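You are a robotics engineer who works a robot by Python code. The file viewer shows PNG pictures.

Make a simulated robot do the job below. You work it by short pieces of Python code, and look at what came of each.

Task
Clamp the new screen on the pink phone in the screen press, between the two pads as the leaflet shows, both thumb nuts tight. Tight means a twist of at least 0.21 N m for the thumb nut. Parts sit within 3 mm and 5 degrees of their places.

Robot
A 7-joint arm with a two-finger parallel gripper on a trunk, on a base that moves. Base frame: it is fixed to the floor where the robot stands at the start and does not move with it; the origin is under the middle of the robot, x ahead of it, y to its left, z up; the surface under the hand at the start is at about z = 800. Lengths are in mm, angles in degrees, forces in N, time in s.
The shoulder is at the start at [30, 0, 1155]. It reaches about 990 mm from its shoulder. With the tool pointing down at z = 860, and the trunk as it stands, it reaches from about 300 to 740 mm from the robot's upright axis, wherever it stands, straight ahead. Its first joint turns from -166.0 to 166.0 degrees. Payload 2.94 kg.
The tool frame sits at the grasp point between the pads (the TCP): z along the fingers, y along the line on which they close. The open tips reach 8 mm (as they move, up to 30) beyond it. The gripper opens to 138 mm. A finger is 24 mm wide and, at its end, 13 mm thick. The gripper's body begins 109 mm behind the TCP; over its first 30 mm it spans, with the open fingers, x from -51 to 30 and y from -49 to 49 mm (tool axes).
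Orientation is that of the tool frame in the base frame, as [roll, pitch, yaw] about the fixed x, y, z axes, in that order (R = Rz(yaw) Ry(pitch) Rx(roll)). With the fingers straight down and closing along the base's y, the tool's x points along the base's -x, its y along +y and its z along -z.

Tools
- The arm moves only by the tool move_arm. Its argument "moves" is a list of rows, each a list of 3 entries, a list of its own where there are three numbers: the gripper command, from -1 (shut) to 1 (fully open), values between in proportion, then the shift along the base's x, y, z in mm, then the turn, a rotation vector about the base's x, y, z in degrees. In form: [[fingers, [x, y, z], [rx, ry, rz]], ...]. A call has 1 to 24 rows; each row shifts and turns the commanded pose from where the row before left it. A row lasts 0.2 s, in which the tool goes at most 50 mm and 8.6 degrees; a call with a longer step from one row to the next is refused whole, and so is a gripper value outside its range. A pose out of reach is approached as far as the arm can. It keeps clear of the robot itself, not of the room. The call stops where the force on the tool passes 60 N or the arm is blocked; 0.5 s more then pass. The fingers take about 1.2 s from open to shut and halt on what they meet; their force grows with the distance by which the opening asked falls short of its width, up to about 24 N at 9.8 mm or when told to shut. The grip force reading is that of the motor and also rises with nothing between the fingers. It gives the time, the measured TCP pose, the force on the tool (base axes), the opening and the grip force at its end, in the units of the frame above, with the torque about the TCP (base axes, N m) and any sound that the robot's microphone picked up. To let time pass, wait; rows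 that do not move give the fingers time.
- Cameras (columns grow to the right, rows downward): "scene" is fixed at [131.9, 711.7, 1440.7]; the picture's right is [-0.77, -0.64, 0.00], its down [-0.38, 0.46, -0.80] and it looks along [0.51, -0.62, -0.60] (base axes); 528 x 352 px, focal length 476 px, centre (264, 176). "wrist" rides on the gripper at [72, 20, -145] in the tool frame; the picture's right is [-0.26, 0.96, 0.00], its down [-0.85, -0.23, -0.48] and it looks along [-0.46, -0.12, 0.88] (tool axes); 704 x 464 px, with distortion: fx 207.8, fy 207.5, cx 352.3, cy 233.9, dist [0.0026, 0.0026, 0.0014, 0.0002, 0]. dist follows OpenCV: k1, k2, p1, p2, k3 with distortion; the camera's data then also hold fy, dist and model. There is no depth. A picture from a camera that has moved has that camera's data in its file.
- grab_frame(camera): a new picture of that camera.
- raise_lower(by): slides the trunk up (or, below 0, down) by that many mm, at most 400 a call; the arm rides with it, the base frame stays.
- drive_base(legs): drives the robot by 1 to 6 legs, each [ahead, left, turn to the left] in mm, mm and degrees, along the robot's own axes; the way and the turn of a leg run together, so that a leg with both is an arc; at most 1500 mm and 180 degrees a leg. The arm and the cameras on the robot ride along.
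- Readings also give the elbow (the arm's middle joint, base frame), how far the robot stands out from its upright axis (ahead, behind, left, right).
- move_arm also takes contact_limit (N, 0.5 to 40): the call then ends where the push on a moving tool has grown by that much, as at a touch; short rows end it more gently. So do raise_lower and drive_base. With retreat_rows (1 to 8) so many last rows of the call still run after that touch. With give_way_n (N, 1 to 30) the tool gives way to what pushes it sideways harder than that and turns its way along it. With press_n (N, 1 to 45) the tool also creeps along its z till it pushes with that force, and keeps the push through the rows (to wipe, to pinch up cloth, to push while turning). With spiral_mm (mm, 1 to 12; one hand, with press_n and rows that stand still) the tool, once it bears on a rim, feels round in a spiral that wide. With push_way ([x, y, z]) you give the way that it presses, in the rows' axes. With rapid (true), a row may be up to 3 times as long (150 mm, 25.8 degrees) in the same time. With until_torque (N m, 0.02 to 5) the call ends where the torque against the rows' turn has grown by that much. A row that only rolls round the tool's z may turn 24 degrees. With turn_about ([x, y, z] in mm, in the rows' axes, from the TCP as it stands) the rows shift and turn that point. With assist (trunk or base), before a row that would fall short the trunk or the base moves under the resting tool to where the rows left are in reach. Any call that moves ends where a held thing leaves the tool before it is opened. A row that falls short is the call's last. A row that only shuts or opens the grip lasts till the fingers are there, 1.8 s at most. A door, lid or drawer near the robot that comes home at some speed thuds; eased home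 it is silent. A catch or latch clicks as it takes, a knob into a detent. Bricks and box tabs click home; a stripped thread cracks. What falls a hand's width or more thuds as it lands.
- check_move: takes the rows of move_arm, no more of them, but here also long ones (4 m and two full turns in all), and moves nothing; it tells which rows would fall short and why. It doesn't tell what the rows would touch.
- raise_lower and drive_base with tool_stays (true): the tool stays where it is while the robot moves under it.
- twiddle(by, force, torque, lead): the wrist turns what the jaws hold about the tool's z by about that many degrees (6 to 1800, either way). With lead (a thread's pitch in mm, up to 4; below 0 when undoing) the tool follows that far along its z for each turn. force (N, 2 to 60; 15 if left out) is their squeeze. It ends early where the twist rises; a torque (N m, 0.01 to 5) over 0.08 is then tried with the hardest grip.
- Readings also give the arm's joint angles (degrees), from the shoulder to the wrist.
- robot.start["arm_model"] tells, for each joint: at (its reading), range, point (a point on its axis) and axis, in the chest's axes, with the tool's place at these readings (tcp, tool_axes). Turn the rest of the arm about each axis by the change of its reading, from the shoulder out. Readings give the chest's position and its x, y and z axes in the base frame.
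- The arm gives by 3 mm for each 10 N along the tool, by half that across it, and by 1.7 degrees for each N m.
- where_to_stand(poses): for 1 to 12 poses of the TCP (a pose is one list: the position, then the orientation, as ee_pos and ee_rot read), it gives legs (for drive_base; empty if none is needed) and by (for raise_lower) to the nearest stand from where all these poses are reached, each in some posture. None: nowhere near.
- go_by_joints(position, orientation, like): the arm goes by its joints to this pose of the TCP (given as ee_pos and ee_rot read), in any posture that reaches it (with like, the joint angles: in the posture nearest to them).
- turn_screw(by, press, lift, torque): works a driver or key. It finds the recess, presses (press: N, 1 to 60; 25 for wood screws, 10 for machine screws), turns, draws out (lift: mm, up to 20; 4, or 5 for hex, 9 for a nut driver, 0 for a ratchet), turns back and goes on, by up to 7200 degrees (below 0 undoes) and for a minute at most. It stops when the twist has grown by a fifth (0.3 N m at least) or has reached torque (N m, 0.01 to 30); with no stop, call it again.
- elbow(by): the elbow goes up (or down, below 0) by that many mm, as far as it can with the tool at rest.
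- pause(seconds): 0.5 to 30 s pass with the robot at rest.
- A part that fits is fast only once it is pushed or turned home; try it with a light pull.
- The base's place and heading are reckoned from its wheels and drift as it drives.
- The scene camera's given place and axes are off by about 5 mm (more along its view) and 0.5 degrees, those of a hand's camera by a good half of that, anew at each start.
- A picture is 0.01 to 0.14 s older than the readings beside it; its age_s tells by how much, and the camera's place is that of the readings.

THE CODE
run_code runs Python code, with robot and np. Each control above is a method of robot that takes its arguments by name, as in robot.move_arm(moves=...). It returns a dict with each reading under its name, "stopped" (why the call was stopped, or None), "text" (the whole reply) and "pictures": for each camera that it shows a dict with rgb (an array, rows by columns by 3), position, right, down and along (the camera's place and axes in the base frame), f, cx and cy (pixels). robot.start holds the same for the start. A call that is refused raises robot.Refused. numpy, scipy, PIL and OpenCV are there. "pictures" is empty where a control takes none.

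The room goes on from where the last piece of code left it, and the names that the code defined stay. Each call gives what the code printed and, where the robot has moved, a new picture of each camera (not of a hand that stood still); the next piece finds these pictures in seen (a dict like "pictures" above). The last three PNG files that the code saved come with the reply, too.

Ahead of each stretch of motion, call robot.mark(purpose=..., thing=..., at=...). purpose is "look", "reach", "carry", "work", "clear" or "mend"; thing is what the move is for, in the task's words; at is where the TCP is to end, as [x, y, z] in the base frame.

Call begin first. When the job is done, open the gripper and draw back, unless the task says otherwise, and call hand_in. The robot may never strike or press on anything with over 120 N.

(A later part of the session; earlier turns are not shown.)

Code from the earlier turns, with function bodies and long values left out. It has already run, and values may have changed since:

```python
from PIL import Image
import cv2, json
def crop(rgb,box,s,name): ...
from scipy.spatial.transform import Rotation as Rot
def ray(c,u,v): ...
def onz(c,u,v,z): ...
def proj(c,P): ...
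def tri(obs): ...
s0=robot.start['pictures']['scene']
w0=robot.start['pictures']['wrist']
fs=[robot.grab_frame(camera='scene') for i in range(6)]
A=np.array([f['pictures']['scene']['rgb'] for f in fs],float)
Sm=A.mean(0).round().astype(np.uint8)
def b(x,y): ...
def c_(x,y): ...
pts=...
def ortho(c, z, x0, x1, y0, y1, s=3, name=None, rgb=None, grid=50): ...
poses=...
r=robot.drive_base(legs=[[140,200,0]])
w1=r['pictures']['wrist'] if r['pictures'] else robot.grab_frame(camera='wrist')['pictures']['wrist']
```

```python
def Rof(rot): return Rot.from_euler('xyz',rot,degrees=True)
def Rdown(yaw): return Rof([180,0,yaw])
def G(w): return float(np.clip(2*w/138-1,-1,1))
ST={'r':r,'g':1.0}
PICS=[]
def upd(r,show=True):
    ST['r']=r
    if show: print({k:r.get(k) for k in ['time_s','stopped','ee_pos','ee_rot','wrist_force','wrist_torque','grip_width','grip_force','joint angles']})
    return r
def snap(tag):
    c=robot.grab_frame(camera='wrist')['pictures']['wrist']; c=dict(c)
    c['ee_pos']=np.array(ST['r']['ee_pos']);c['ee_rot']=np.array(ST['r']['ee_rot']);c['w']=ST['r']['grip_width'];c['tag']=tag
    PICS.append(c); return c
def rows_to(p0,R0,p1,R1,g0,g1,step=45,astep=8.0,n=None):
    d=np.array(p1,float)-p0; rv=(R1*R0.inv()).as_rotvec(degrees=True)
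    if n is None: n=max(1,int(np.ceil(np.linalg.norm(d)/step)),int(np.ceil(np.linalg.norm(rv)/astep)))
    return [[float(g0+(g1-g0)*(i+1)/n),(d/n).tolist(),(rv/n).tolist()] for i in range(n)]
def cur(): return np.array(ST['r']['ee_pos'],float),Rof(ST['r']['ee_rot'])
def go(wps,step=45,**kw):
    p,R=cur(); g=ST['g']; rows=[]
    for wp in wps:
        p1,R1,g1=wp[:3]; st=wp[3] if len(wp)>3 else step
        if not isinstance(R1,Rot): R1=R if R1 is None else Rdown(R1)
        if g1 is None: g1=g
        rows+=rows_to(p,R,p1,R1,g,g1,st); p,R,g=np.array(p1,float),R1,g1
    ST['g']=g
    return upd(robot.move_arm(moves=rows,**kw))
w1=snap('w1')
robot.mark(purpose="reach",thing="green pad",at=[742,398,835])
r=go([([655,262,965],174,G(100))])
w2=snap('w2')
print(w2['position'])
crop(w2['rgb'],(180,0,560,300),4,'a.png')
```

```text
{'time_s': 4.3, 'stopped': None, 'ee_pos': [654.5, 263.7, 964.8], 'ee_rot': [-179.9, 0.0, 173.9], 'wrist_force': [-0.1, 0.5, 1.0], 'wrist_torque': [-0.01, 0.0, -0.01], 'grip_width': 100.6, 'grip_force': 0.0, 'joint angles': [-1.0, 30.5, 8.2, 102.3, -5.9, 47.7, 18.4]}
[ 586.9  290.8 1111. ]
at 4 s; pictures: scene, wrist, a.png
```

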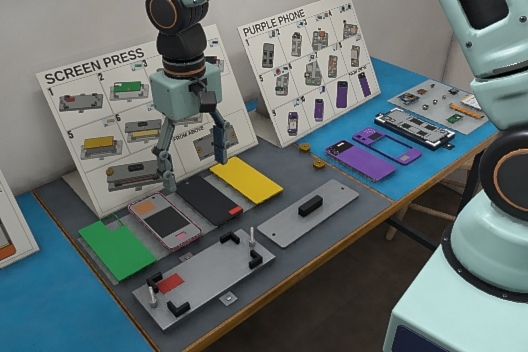

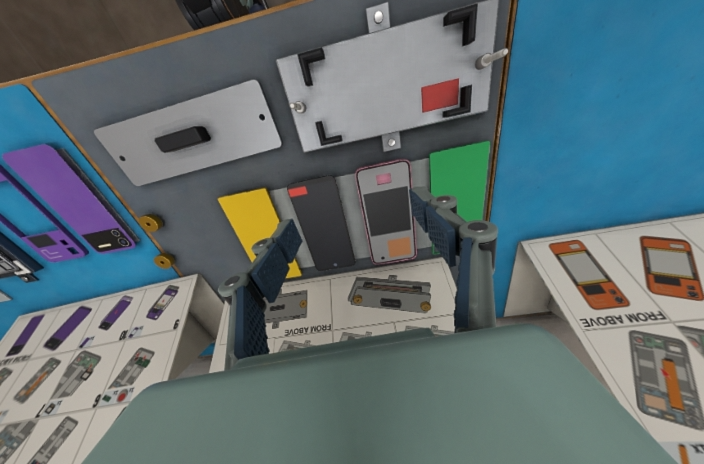

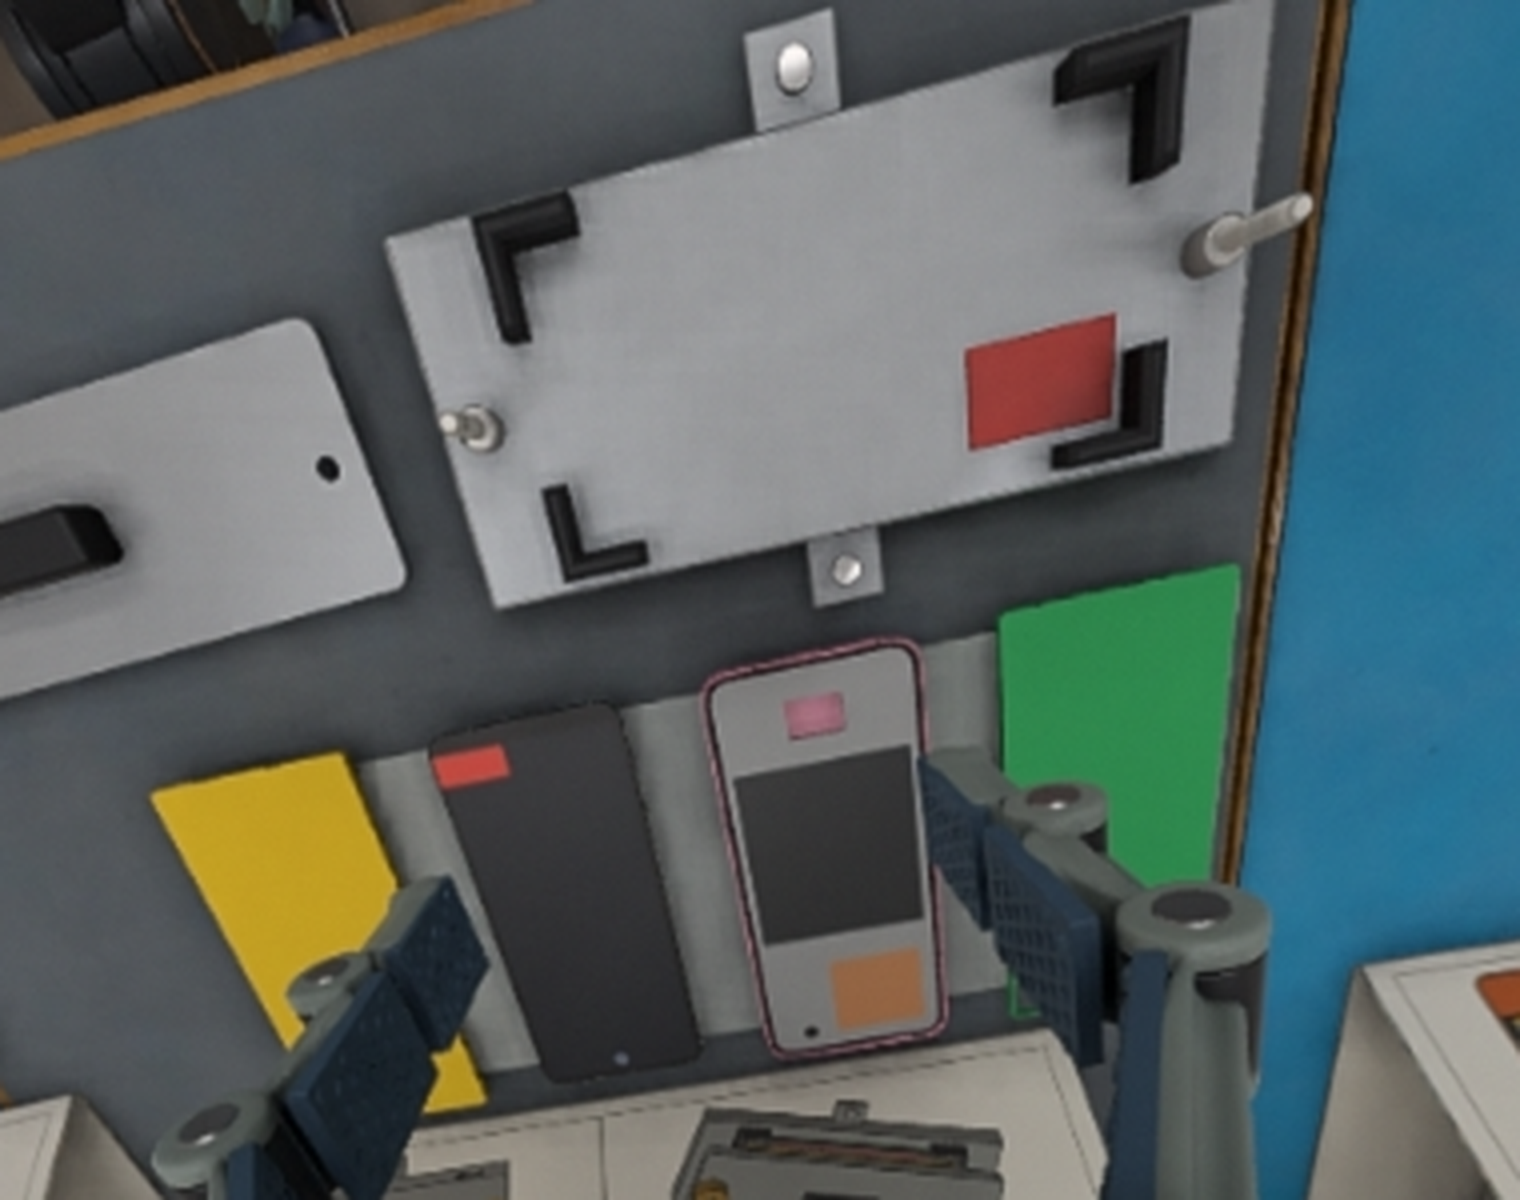

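```python
def p1(x,y): return (w1,250+x/4-.5,110+y/4-.5)
def p2(x,y): return (w2,180+x/4-.5,0+y/4-.5)
pts={'holeL':(p1(638,131),p2(328,468)),'studR':(p1(799,131),p2(448,424)),'studL':(p1(1351,75),p2(1303,206)),
'tabF':(p1(958,236),p2(846,570)),'baseFR':(p1(723,238),p2(497,609)),'red1':(p1(1074,172),p2(970,451)),'red2':(p1(1089,111),p2(965,350)),'red3':(p1(1190,101),p2(1116,313)),
'gNR':(p1(1058,280),p2(1000,617)),'gNL':(p1(1223,264),p2(1240,564)),'yNR':(p1(426,338),p2(151,796)),'yNL':(p1(576,324),p2(343,752)),'yFL':(p1(576,596),p2(486,1102)),
'scam':(p1(686,568),p2(622,1058)),'pcam':(p1(836,560),p2(811,1032))}
for k,v in pts.items(): print(k,tri(v))
ortho(w2,811,470,860,20,500,3,'a.png')
for c in (w1,w2):
    R=Rof(c['ee_rot']); print(R.inv().apply(c['position']-c['ee_pos']),R.inv().apply(np.array([c['right'],c['down'],c['along']])))
```

```text
holeL (array([539.4, 184.4, 807.8]), [0.1, 0.1])
studR (array([549.5, 236.3, 856.3]), [0.3, 0.3])
studL (array([584.9, 445.2, 854.9]), [0.3, 0.3])
tabF (array([628.2, 330.2, 802.7]), [0.3, 0.3])
baseFR (array([596.2, 216.2, 813.3]), [0.0, 0.0])
red1 (array([608.1, 373.8, 813.7]), [0.3, 0.3])
red2 (array([582.4, 377.8, 813.4]), [0.0, 0.0])
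red3 (array([589.7, 420.1, 813.3]), [0.1, 0.1])
gNR (array([660.1, 373.7, 810.8]), [0.4, 0.4])
gNL (array([673. , 451.1, 809.1]), [0.2, 0.2])
yNR (array([607.3,  66.5, 814.7]), [0.5, 0.5])
yNL (array([619.5, 141.3, 813.6]), [0.1, 0.1])
yFL (array([782.9, 113.3, 814.2]), [0.7, 0.7])
scam (array([784.3, 179.6, 809.7]), [0.4, 0.4])
pcam (array([797.4, 263.1, 814.9]), [0.5, 0.5])
[  71.56463531   20.58041986 -146.36430333] [[-0.26058542  0.96544362  0.00258502]
 [-0.84920217 -0.22785136 -0.4763984 ]
 [-0.4593827  -0.12643679  0.87928067]]
[  70.09700136   19.50790996 -146.23427044] [[-0.26172894  0.96508099  0.00161562]
 [-0.84889709 -0.22941849 -0.47620031]
 [-0.45924049 -0.12588619  0.87932105]]
at 4 s; pictures: a.png
```

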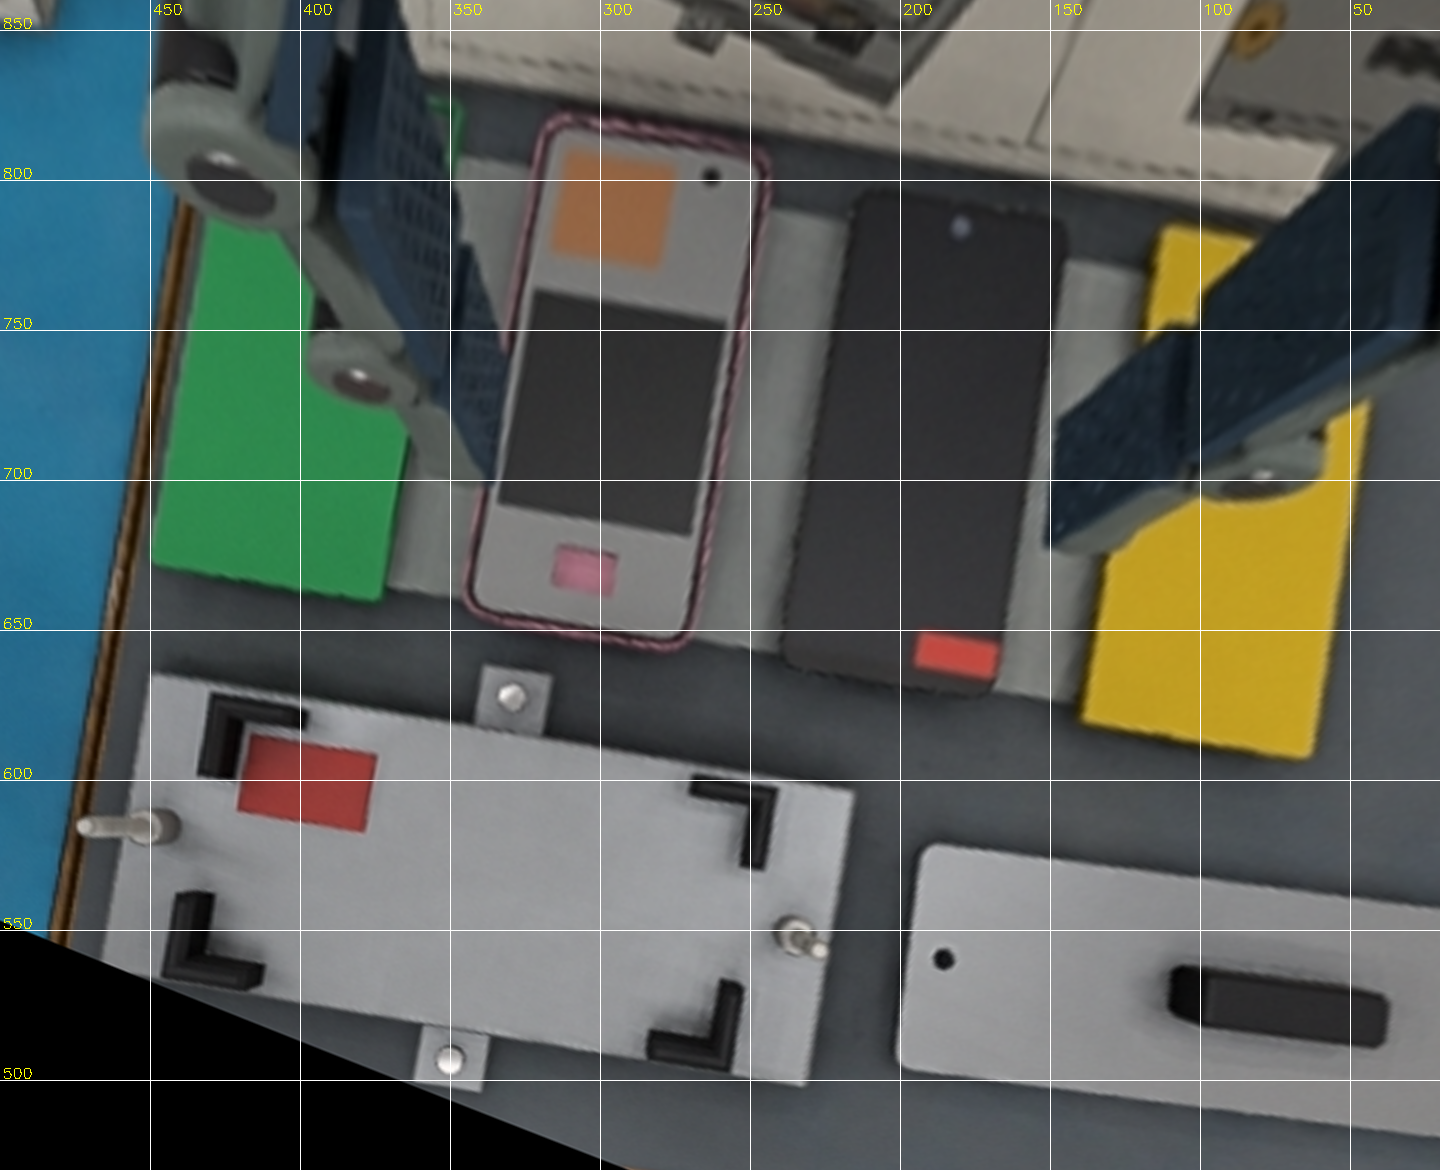

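```python
r=go([([748,398.5,880],170.5,G(90))])
w3=snap('w3')
s3=r['pictures']['scene']
print(w3['position'])
crop(w3['rgb'],(220,30,520,330),5,'a.png')
crop(s3['rgb'],(50,130,210,300),7,'b.png')
ortho(w3,810,620,860,230,500,5,'c.png')
```

```text
{'time_s': 5.8, 'stopped': None, 'ee_pos': [749.4, 399.4, 880.6], 'ee_rot': [-179.5, 0.0, 170.8], 'wrist_force': [0.6, -0.3, 0.2], 'wrist_torque': [0.01, -0.01, 0.04], 'grip_width': 89.5, 'grip_force': 0.1, 'joint angles': [-15.4, 55.0, 6.2, 71.8, -6.8, 53.7, 32.4]}
Traceback (most recent call last):
  File "code7", line 4, in <module>
    s3=r['pictures']['scene']
       ~~~~~~~~~~~~~^^^^^^^^^
KeyError: 'scene'
at 6 s; pictures: scene, wrist
```

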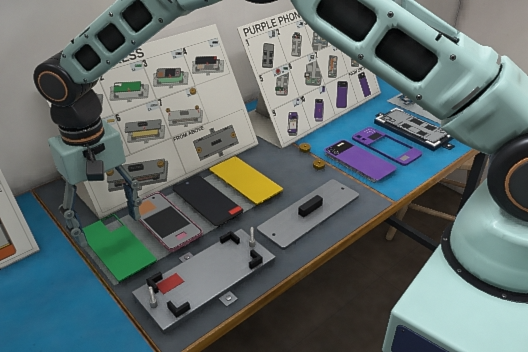

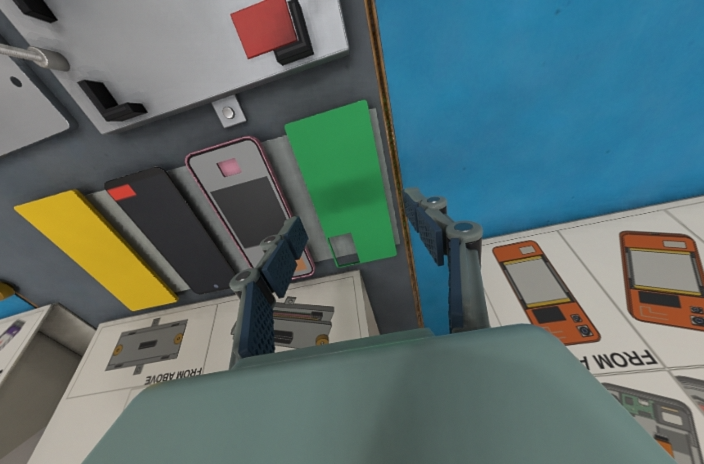

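```python
def scene(n=4):
    fs=[robot.grab_frame(camera='scene')['pictures']['scene'] for i in range(n)]
    c=dict(fs[0]); c['rgb']=np.mean([f['rgb'] for f in fs],0).round().astype(np.uint8); return c
s3=scene()
print(w3['position'])
crop(w3['rgb'],(220,0,520,330),4,'a.png')
crop(s3['rgb'],(50,130,210,300),7,'b.png')
ortho(w3,810,600,860,230,500,5,'c.png')
```

```text
[ 681.   430.6 1026. ]
at 6 s; pictures: a.png, b.png, c.png
```

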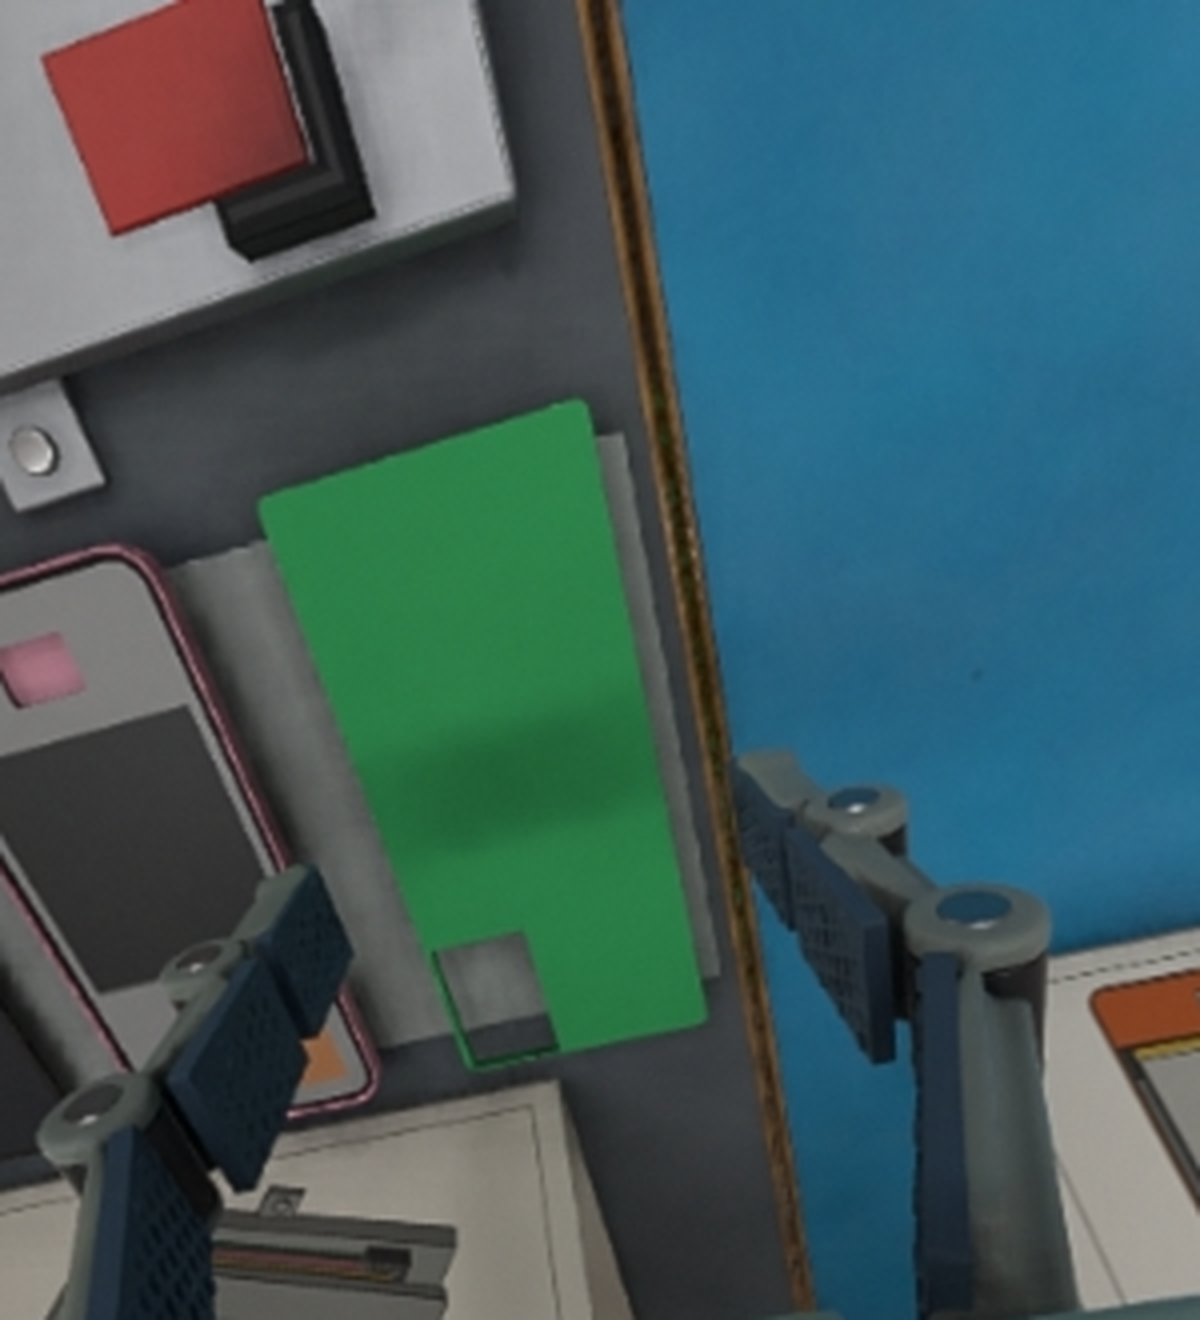

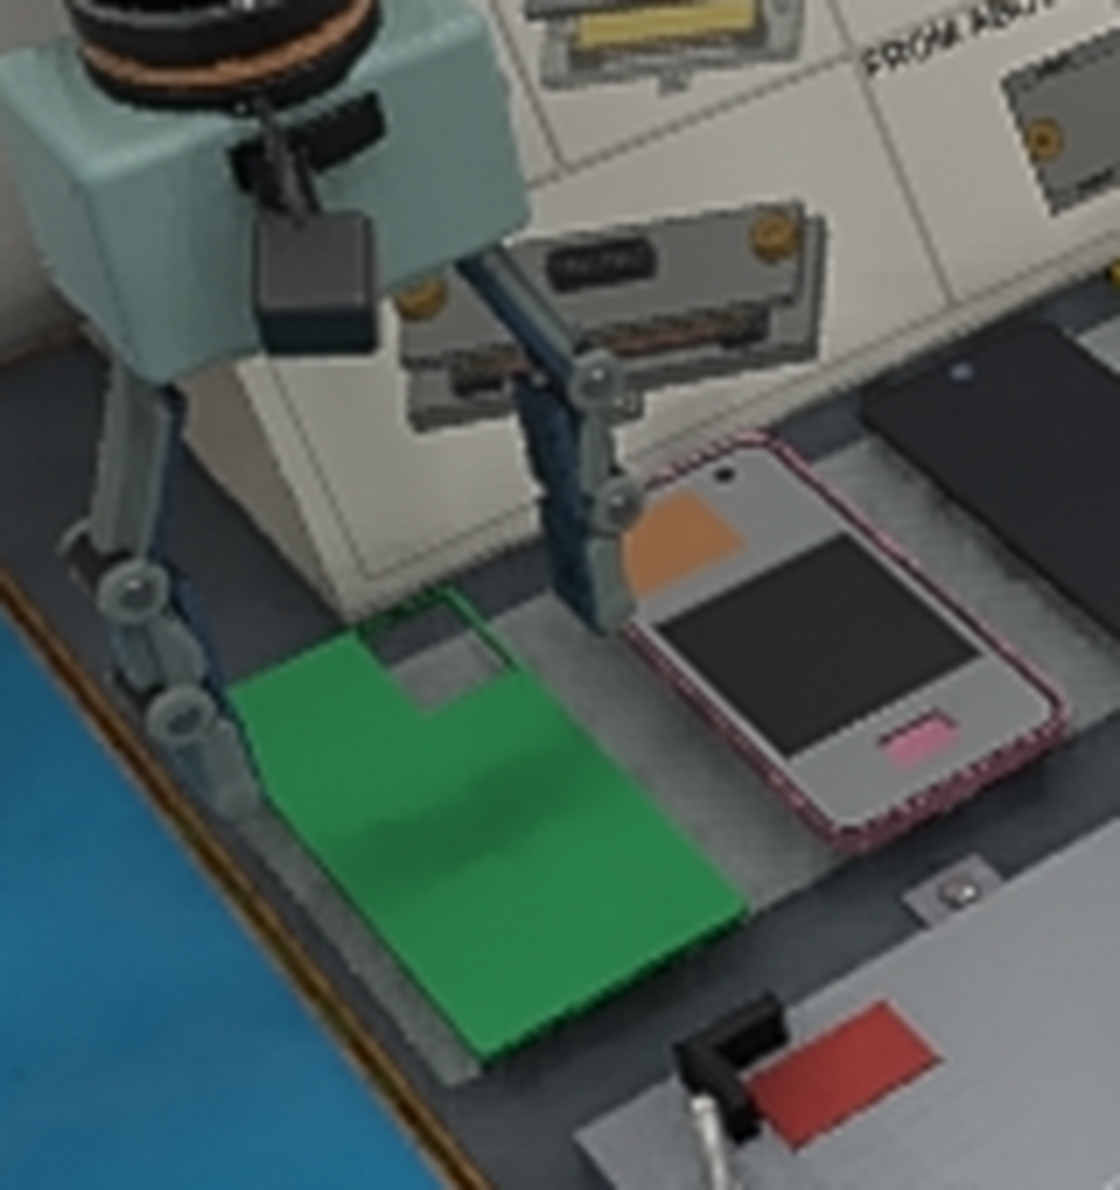

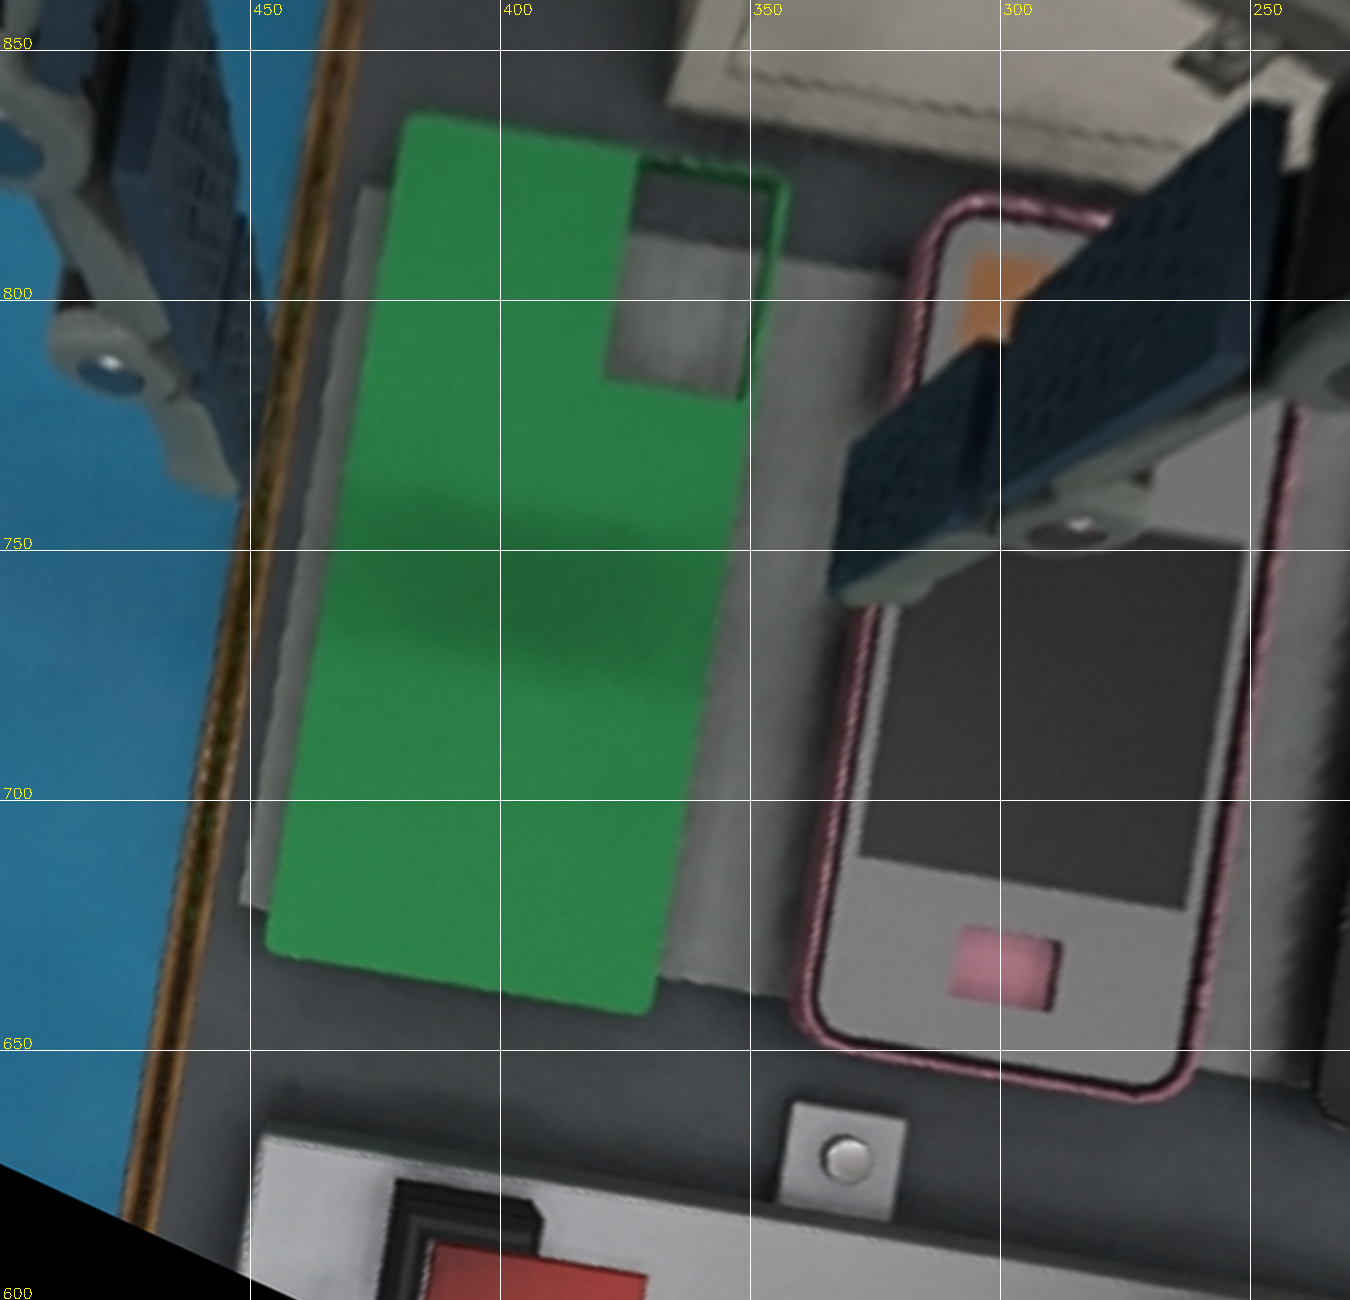

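```python
def zoom(rgb,box,s,tick=10,gamma=1.0,pts=None,lines=None):
    x0,y0,x1,y1=box
    a=rgb[y0:y1,x0:x1].astype(np.float32)/255
    a=(np.clip(a,0,1)**gamma*255).astype(np.uint8)
    im=cv2.resize(a,None,fx=s,fy=s,interpolation=cv2.INTER_CUBIC)
    T=lambda p:(int(round((p[0]-x0+.5)*s*16-8)),int(round((p[1]-y0+.5)*s*16-8)))
    if tick:
        for x in range(int(np.ceil(x0/tick)*tick),x1,tick):
            q=int((x-x0+.5)*s); cv2.line(im,(q,0),(q,8),(255,255,0),1); cv2.putText(im,str(x),(q-12,20),0,.4,(255,255,0),1)
        for y in range(int(np.ceil(y0/tick)*tick),y1,tick):
            q=int((y-y0+.5)*s); cv2.line(im,(0,q),(8,q),(255,255,0),1); cv2.putText(im,str(y),(10,q+4),0,.4,(255,255,0),1)
    if pts is not None:
        for p in pts: cv2.circle(im,T(p),40,(255,0,255),-1,cv2.LINE_AA,4)
    if lines is not None:
        for L in lines:
            cv2.polylines(im,[np.array([T(p) for p in L],np.int32)],False,(0,255,255),1,cv2.LINE_AA,4)
    return im
def save(im,name): Image.fromarray(im).save(name)
for nm,c in (('a',w1),('b',w2),('c',w3)):
    if nm=='a': L=(160,220,290,340);Rr=(430,175,585,295)
    elif nm=='b': L=(205,205,335,325);Rr=(380,170,535,290)
    else: L=(205,205,335,325);Rr=(380,170,535,290)
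    save(np.hstack([zoom(c['rgb'],L,6,gamma=.7),zoom(c['rgb'],Rr,6,gamma=.7)]),nm+'.png')
```

```text
at 6 s; pictures: a.png, b.png, c.png
```

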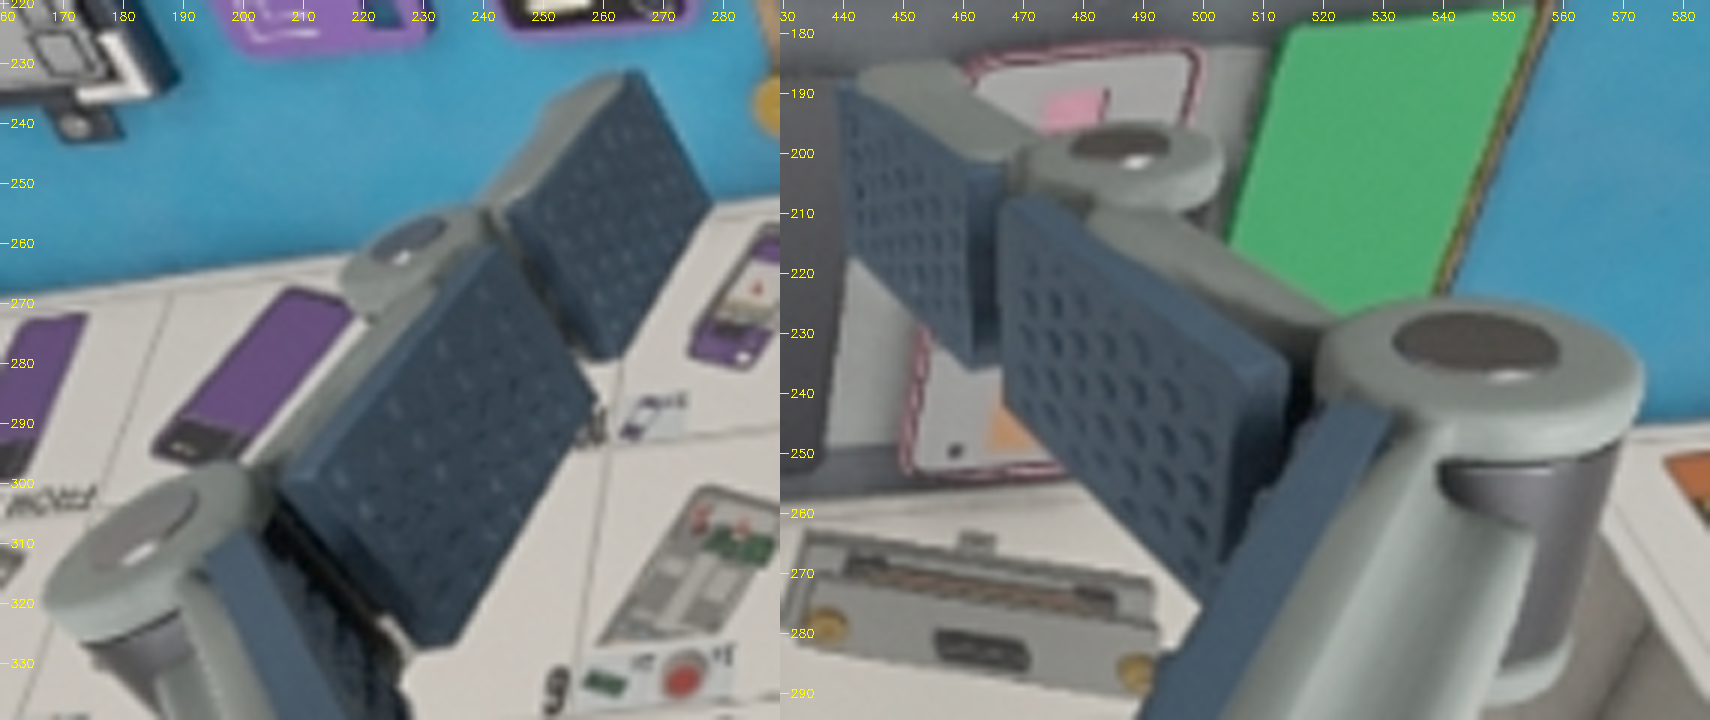

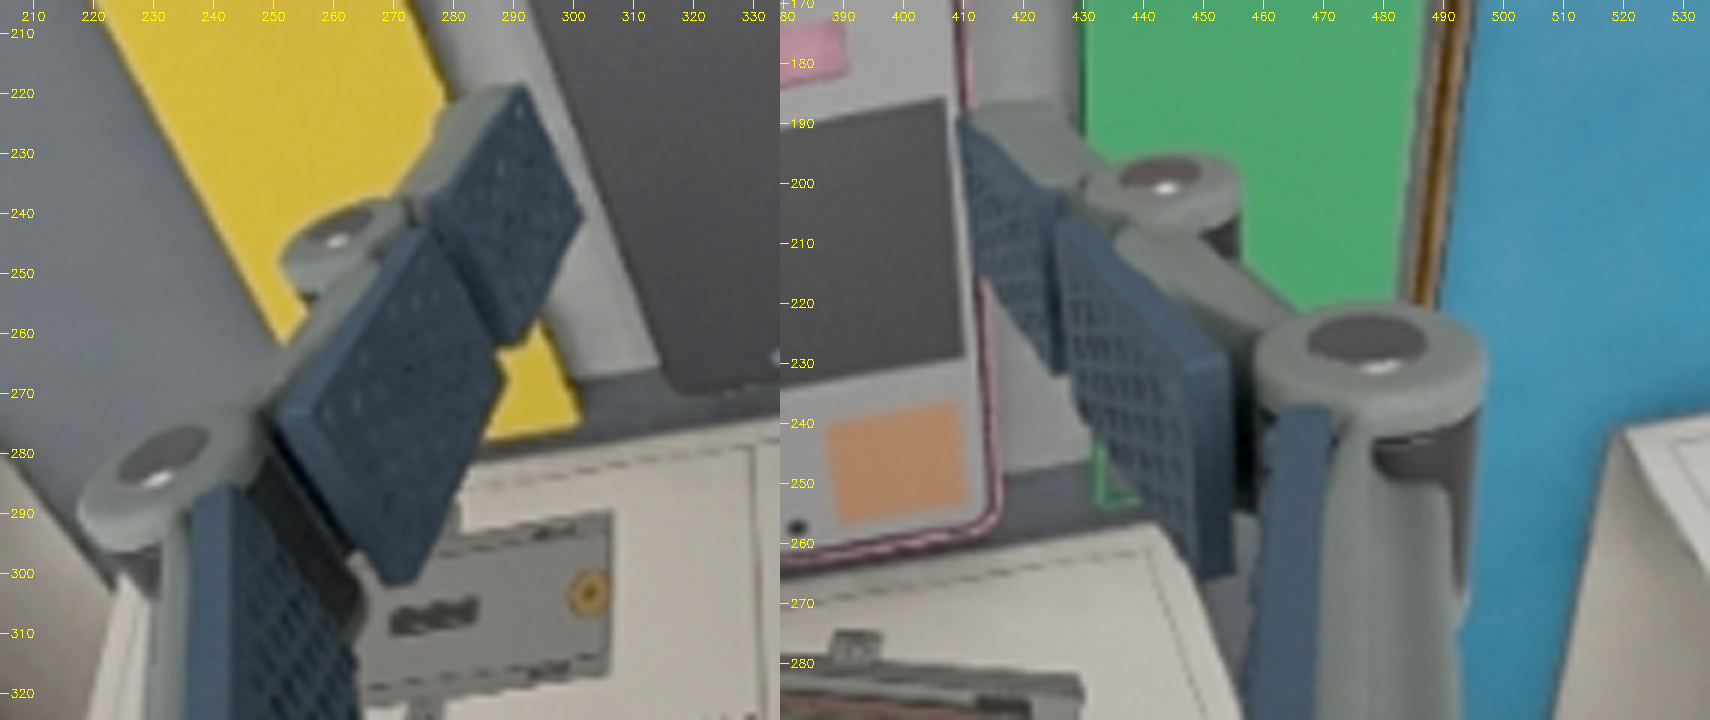

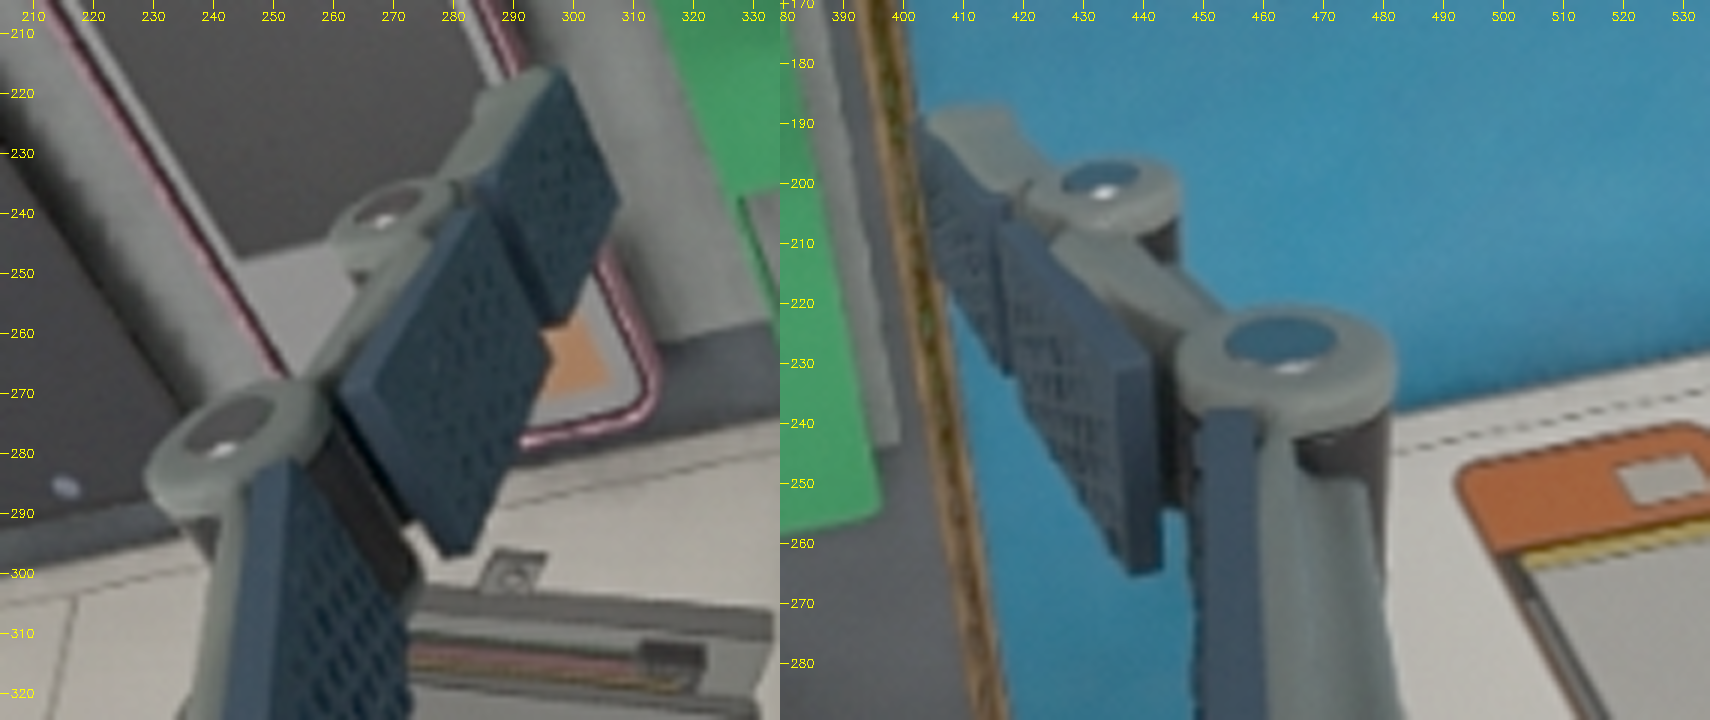

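```python
from scipy.optimize import least_squares
def U(L,R,x,y):
    return (L[0]+x/6-.5,L[1]+y/6-.5) if x<780 else (R[0]+(x-780)/6-.5,R[1]+y/6-.5)
FD=[(138.0,(160,220),(430,175),[(637,70),(713,203),(839,86),(851,254),(408,242),(1121,144),(148,526),(1476,342)]),
(100.6,(205,205),(380,170),[(524,84),(584,215),(956,117),(977,275),(343,226),(1160,174),(163,453),(1366,339)]),
(89.5,(205,205),(380,170),[(557,66),(620,202),(918,121),(942,278),(388,206),(1100,178),(230,423),(1281,340)])]
FO=[(w,np.array([U(L,R,*p) for p in P])) for w,L,R,P in FD]
INTR={k:w1[k] for k in ('f','fy','cx','cy','dist')}
# nominal mount from the given data
Ms=[];Ts=[]
for c in (w1,w2,w3):
    R=Rof(c['ee_rot']); Ts.append(R.inv().apply(c['position']-c['ee_pos'])); Ms.append(R.inv().apply(np.array([c['right'],c['down'],c['along']])))
print(np.array(Ts),np.array(Ms).round(4))
T0=np.array([72,20,-145.5]); M0=Rot.from_matrix(np.mean(Ms,0).T)
def camtool(p):
    M=(Rot.from_rotvec(p[3:6],degrees=True)*M0).as_matrix()
    return dict(INTR,position=T0+p[:3],right=M[:,0],down=M[:,1],along=M[:,2])
def fpts(w,e,q):
    hx,dw,x1,y1,z1,x2,y2,z2=q; h=w/2
    return np.array([[hx,-h-dw,e],[-hx,-h-dw,e],[hx,h+dw,e],[-hx,h+dw,e],[x1,-h-y1,e-z1],[x1,h+y1,e-z1],[x2,-h-y2,e-z2],[x2,h+y2,e-z2]])
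def fres(p):
    c=camtool(p); out=[]
    for i,(w,o) in enumerate(FO):
        d=(proj(c,fpts(w,p[6+i],p[9:17]))-o); d[:4]/=.6; d[4:]/=.25
        out.append(d.ravel())
    out+= [p[:3]/3,p[3:6]/.3,[(p[6]-8)/1,(p[9]-12)/.5,p[10]/.5]]
    return np.concatenate(out)
p0=np.array([0]*6+[8,22,24,12,0,14,14,26,15,14,65.])
sol=least_squares(fres,p0); print(sol.x.round(2)); print(sol.fun.round(1)); print(np.sqrt(np.diag(np.linalg.inv(sol.jac.T@sol.jac))).round(2))
```

```text
[[  71.56463531   20.58041986 -146.36430333]
 [  70.09700136   19.50790996 -146.23427044]
 [  72.50841359   18.59318366 -145.56779685]] [[[-0.2606  0.9654  0.0026]
  [-0.8492 -0.2279 -0.4764]
  [-0.4594 -0.1264  0.8793]]

 [[-0.2617  0.9651  0.0016]
  [-0.8489 -0.2294 -0.4762]
  [-0.4592 -0.1259  0.8793]]

 [[-0.2637  0.9646 -0.0024]
  [-0.8479 -0.233  -0.4764]
  [-0.46   -0.1236  0.8792]]]
[-1.810e+00  5.000e-02  3.290e+00  3.100e-01 -1.600e-01 -1.400e-01
  7.630e+00  2.240e+01  2.479e+01  1.178e+01  6.100e-01  1.264e+01
  1.400e+01  3.578e+01  1.200e+01  1.553e+01  7.516e+01]
[ 0.5  0.2 -0.3  1.7  0.3 -1.1  0.3 -0.3 -0.2 -0.6 -0.2  0.9 -1.1 -0.5
 -0.8  0.2  0.1 -0.1  0.2  1.   0.5 -0.3  0.8 -0.9 -1.3  0.2  0.2 -0.8
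  0.9  0.   0.8 -0.7  1.9  0.5  0.4  0.3 -1.4 -0.  -1.3 -1.1  1.5  0.1
  0.1  0.1  0.   0.8 -0.   0.3 -0.6  0.   1.1  1.  -0.5 -0.5 -0.4 -0.4
  1.2]
[0.78 0.47 1.31 0.13 0.27 0.08 0.95 0.99 1.01 0.16 0.33 0.49 0.41 0.9
 0.64 0.47 0.88]
at 6 s; pictures: none, as the robot has not moved
```

```python
from scipy.ndimage import map_coordinates, gaussian_filter1d
CAL=sol.x[:6].copy()
def camfix(c,cal=None,d=None):
    # given camera pose -> corrected by mount calibration (tool axes) and per-view offset d (base axes)
    if cal is None: cal=CAL
    Rc=Rot.from_matrix(np.array([c['right'],c['down'],c['along']]).T)
    if 'dist' in c:
        Rt=Rc*M0.inv(); pos=c['position']+Rt.apply(cal[:3]); Rc=Rt*Rot.from_rotvec(cal[3:6],degrees=True)*M0
    else: pos=np.array(c['position'],float)
    if d is not None:
        pos=pos+d[:3]; Rc=Rot.from_rotvec(d[3:6],degrees=True)*Rc
    M=Rc.as_matrix(); o=dict(c); o.update(position=pos,right=M[:,0],down=M[:,1],along=M[:,2]); return o
def toolof(c):
    Rc=Rot.from_matrix(np.array([c['right'],c['down'],c['along']]).T); Rt=Rc*M0.inv()
    return c['position']-Rt.apply(T0), Rt
def rect_samples(q,ns=(14,8),m=4):
    x,y,z,th,L,W=q; a=np.radians(th); u=np.array([np.cos(a),np.sin(a),0]); v=np.array([-np.sin(a),np.cos(a),0]); C=np.array([x,y,z])
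    P=[];N=[];Tn=[];sid=[]
    for k,sg in enumerate((1,-1)):
        for t in np.linspace(-1,1,ns[0]): P.append(C+u*t*(L/2-m)+v*sg*W/2);N.append(v*sg);Tn.append(u);sid.append(k)
    for k,sg in enumerate((1,-1)):
        for t in np.linspace(-1,1,ns[1]): P.append(C+v*t*(W/2-m)+u*sg*L/2);N.append(u*sg);Tn.append(v);sid.append(2+k)
    return np.array(P),np.array(N),np.array(Tn),np.array(sid)
def find_edges(c,P,N,Tn,R=3.0,thr=8,mask=None):
    p=proj(c,P); t=proj(c,P+Tn*.5)-p; t/=np.linalg.norm(t,axis=1)[:,None]
    n=np.stack([-t[:,1],t[:,0]],1); n*=np.sign(((proj(c,P+N*.5)-p)*n).sum(1))[:,None]
    ss=np.arange(-R-2,R+2.01,.125); img=c['rgb'].astype(float); H,Wd=img.shape[:2]
    prof=0
    for o in (-1.5,-.75,0,.75,1.5):
        q=p[:,None,:]+n[:,None,:]*ss[None,:,None]+t[:,None,:]*o
        prof=prof+np.stack([map_coordinates(img[...,k],[q[...,1],q[...,0]],order=1,mode='nearest') for k in range(3)],-1)/5
    g=np.linalg.norm(gaussian_filter1d(prof,4,axis=1,order=1)*8,axis=-1)
    gw=g*np.exp(-.5*(ss/(R*1.2))**2)*(abs(ss)<=R); i=gw.argmax(1); out=np.zeros(len(p)); ok=np.zeros(len(p),bool)
    for j in range(len(p)):
        k=i[j]
        while 0<k<len(ss)-1 and g[j,k+1]>g[j,k]: k+=1
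        while 0<k<len(ss)-1 and g[j,k-1]>g[j,k]: k-=1
        if 0<k<len(ss)-1:
            a,b_,c2=g[j,k-1:k+2]; out[j]=ss[k]+.125*.5*(a-c2)/(a-2*b_+c2-1e-9); ok[j]=b_>thr and abs(out[j])<=R
    ok&=(p[:,0]>4)&(p[:,0]<Wd-5)&(p[:,1]>4)&(p[:,1]<H-5)&((P-c['position'])@c['along']>20)
    if mask is not None:
        pi=np.clip(p.round().astype(int),0,[Wd-1,H-1]); ok&=~mask[pi[:,1],pi[:,0]]
    return p+n*out[:,None],n,ok
def ext(w): return float(np.interp(w,[0,25,50,77,89.5,100.6,138],[25,28,29,26.8,24.8,22.4,7.6]))
def handmask(w,e=None):
    c=camtool(CAL); m=np.zeros((464,704),np.uint8); e=ext(w) if e is None else e
    for sg in (-1,1):
        for (y0,y1,z0,z1,hx) in ((-1.5,15,e+1.5,e-30,13.5),(-1.5,25,e-25,e-85,15)):
            B=np.array([[x,sg*(w/2+y),z] for x in (-hx,hx) for y in (y0,y1) for z in (z0,z1)])
            cv2.fillConvexPoly(m,cv2.convexHull(proj(c,B).round().astype(np.int32)),1)
        B=np.array([[x,sg*(w/2+y),e-75] for x in (-15,15) for y in (0,26)]+[[x,sg*y,-108] for x in (-15,15) for y in (25,55)])
        cv2.fillConvexPoly(m,cv2.convexHull(proj(c,B).round().astype(np.int32)),1)
    cv2.fillConvexPoly(m,np.array([[70,464],[145,378],[425,322],[540,318],[704,464]],np.int32),1)
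    return m>0
OBJ={'base':[566.6,340.3,813,80.5,236,98],'red':[598.5,397,813.5,80.5,43,26],'green':[747,396,810.5,-9.5,168,78],
'yellow':[695,90,814,-9.6,167,77],'plate':[527,79,807,83,236,76],'batt':[722,295,814.5,-9.3,70,64],'orange':[787.5,296,814.5,-9.3,33,36],'tab':[641,181.5,810,-9.5,12,27]}
OBJ={k:np.array(v,float) for k,v in OBJ.items()}
def corners(q):
    x,y,z,th,L,W=q; a=np.radians(th); u=np.array([np.cos(a),np.sin(a),0]); v=np.array([-np.sin(a),np.cos(a),0]); C=np.array([x,y,z])
    return np.array([C+u*i*L/2+v*j*W/2 for i,j in ((1,1),(1,-1),(-1,-1),(-1,1),(1,1))])
def BA(views,OBJ,cal0,D=None,Rs=(3.5,2.5,1.5),sig=(.7,.15),use=None):
    names=list(OBJ); nv=len(views); D=np.zeros((nv,6)) if D is None else D
    x=np.concatenate([cal0,D.ravel()]+[OBJ[k] for k in names]); fp=sol.x[6:].copy(); x=np.concatenate([x,fp]); nf=len(fp)
    def un(x): return x[:6],x[6:6+6*nv].reshape(nv,6),{k:x[6+6*nv+6*i:12+6*nv+6*i] for i,k in enumerate(names)}
    masks=[handmask(c['w']) if 'dist' in c else None for c in views]
    mm=lambda k:7 if k in('plate',) else (4 if k in('base','green','yellow') else 2.5)
    nn=lambda k:(16,8) if k in('base','green','yellow','plate') else (6,6)
    for R in Rs:
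        cal,D,O=un(x); E=[]
        for i,c in enumerate(views):
            cc=camfix(c,cal,D[i])
            for k in names:
                if use is not None and k not in use[i]: continue
                P,N,Tn,sid=rect_samples(O[k],nn(k),mm(k)); e,n,ok=find_edges(cc,P,N,Tn,R,mask=masks[i]); E.append((i,k,e,n,ok))
        def res(x):
            cal,D,O=un(x); cs=[camfix(c,cal,D[i]) for i,c in enumerate(views)]; S={k:rect_samples(O[k],nn(k),mm(k))[0] for k in names}
            r=np.concatenate([(((proj(cs[i],S[k])-e)*n).sum(1))[ok] for i,k,e,n,ok in E])/.3
            r=np.sign(r)*np.sqrt(2*np.log1p(r*r/2))
            pr=[np.concatenate([D[i,:3]/sig[0],D[i,3:]/sig[1]]) if 'dist' in c else np.concatenate([D[i,:3]/6,D[i,3:]/.5]) for i,c in enumerate(views)]
            return np.concatenate([r*.6,fres(np.concatenate([cal,x[-nf:]]))]+pr+[(O[k]-OBJ[k])/20 for k in names])
        s=least_squares(res,x,max_nfev=25); x=s.x
    cal,D,O=un(x); sd=np.sqrt(np.diag(np.linalg.inv(s.jac.T@s.jac)))
    return cal,D,O,un(sd),E,x[-nf:]
V=[w1,w2,w3]
cal,D,O,sd,E,fp=BA(V,OBJ,CAL)
np.set_printoptions(suppress=True,precision=2,linewidth=160)
print(cal,sd[0]);print(D);print(fp)
for k in O: print(k,O[k],sd[2][k])
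for i,c in enumerate(V):
    p,R=toolof(c); print(p,c['ee_pos'],R.as_euler('xyz',degrees=True),c['ee_rot'])
for i,nm,box in ((1,'a',(200,0,520,290)),(2,'b',(0,0,420,320))):
    cc=camfix(V[i],cal,D[i]); save(zoom(V[i]['rgb'],box,4,20,pts=np.vstack([e[ok] for j,k,e,n,ok in E if j==i]),lines=[proj(cc,corners(O[k])) for k in O if ((corners(O[k])-cc['position'])@cc['along']).min()>20]),nm+'.png')
```

```text
[-1.35 -0.39  3.39  0.2  -0.32 -0.21] [0.52 0.3  1.24 0.08 0.13 0.06]
[[ 0.02  0.17  0.21  0.09 -0.05 -0.  ]
 [-0.13 -0.14 -0.07  0.02  0.02 -0.02]
 [ 0.09 -0.02 -0.15  0.02 -0.01  0.05]]
[ 7.65 22.3  24.66 11.79  0.6  12.84 13.85 35.97 12.41 15.24 75.42]
base [569.46 338.06 812.28  80.62 234.13  98.16] [0.73 0.61 1.54 0.11 0.69 0.3 ]
red [601.02 393.98 813.9   80.71  43.18  26.13] [0.74 0.64 1.54 0.44 0.25 0.2 ]
green [747.59 394.56 814.3   -9.39 164.9   75.62] [0.9  0.65 1.59 0.15 0.83 0.37]
yellow [697.22  89.85 814.41  -9.38 165.33  75.78] [0.87 0.76 1.55 0.17 0.55 0.29]
plate [530.05  80.08 806.67  82.85 231.92  75.86] [0.82 0.81 1.56 0.12 0.73 0.26]
batt [721.37 295.95 816.75  -9.39  71.08  66.41] [0.81 0.61 1.56 0.3  0.46 0.38]
orange [791.46 296.42 815.83 -10.82  40.32  41.7 ] [1.1  0.64 1.74 1.02 0.67 0.49]
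tab [643.84 181.29 812.6   -9.58  11.53  26.54] [0.75 0.62 1.53 0.84 0.22 0.35]
[ 552.5    73.39 1076.97] [ 552.1   73.  1076.1] [-179.99   -0.02 -179.82] [ 179.9    0.  -179.9]
[656.28 262.91 965.53] [654.5 263.7 964.8] [-179.85   -0.02  173.92] [-179.9    0.   173.9]
[748.8  398.37 880.68] [749.4 399.4 880.6] [-179.67    0.05  170.7 ] [-179.5    0.   170.8]
at 6 s; pictures: a.png, b.png
```

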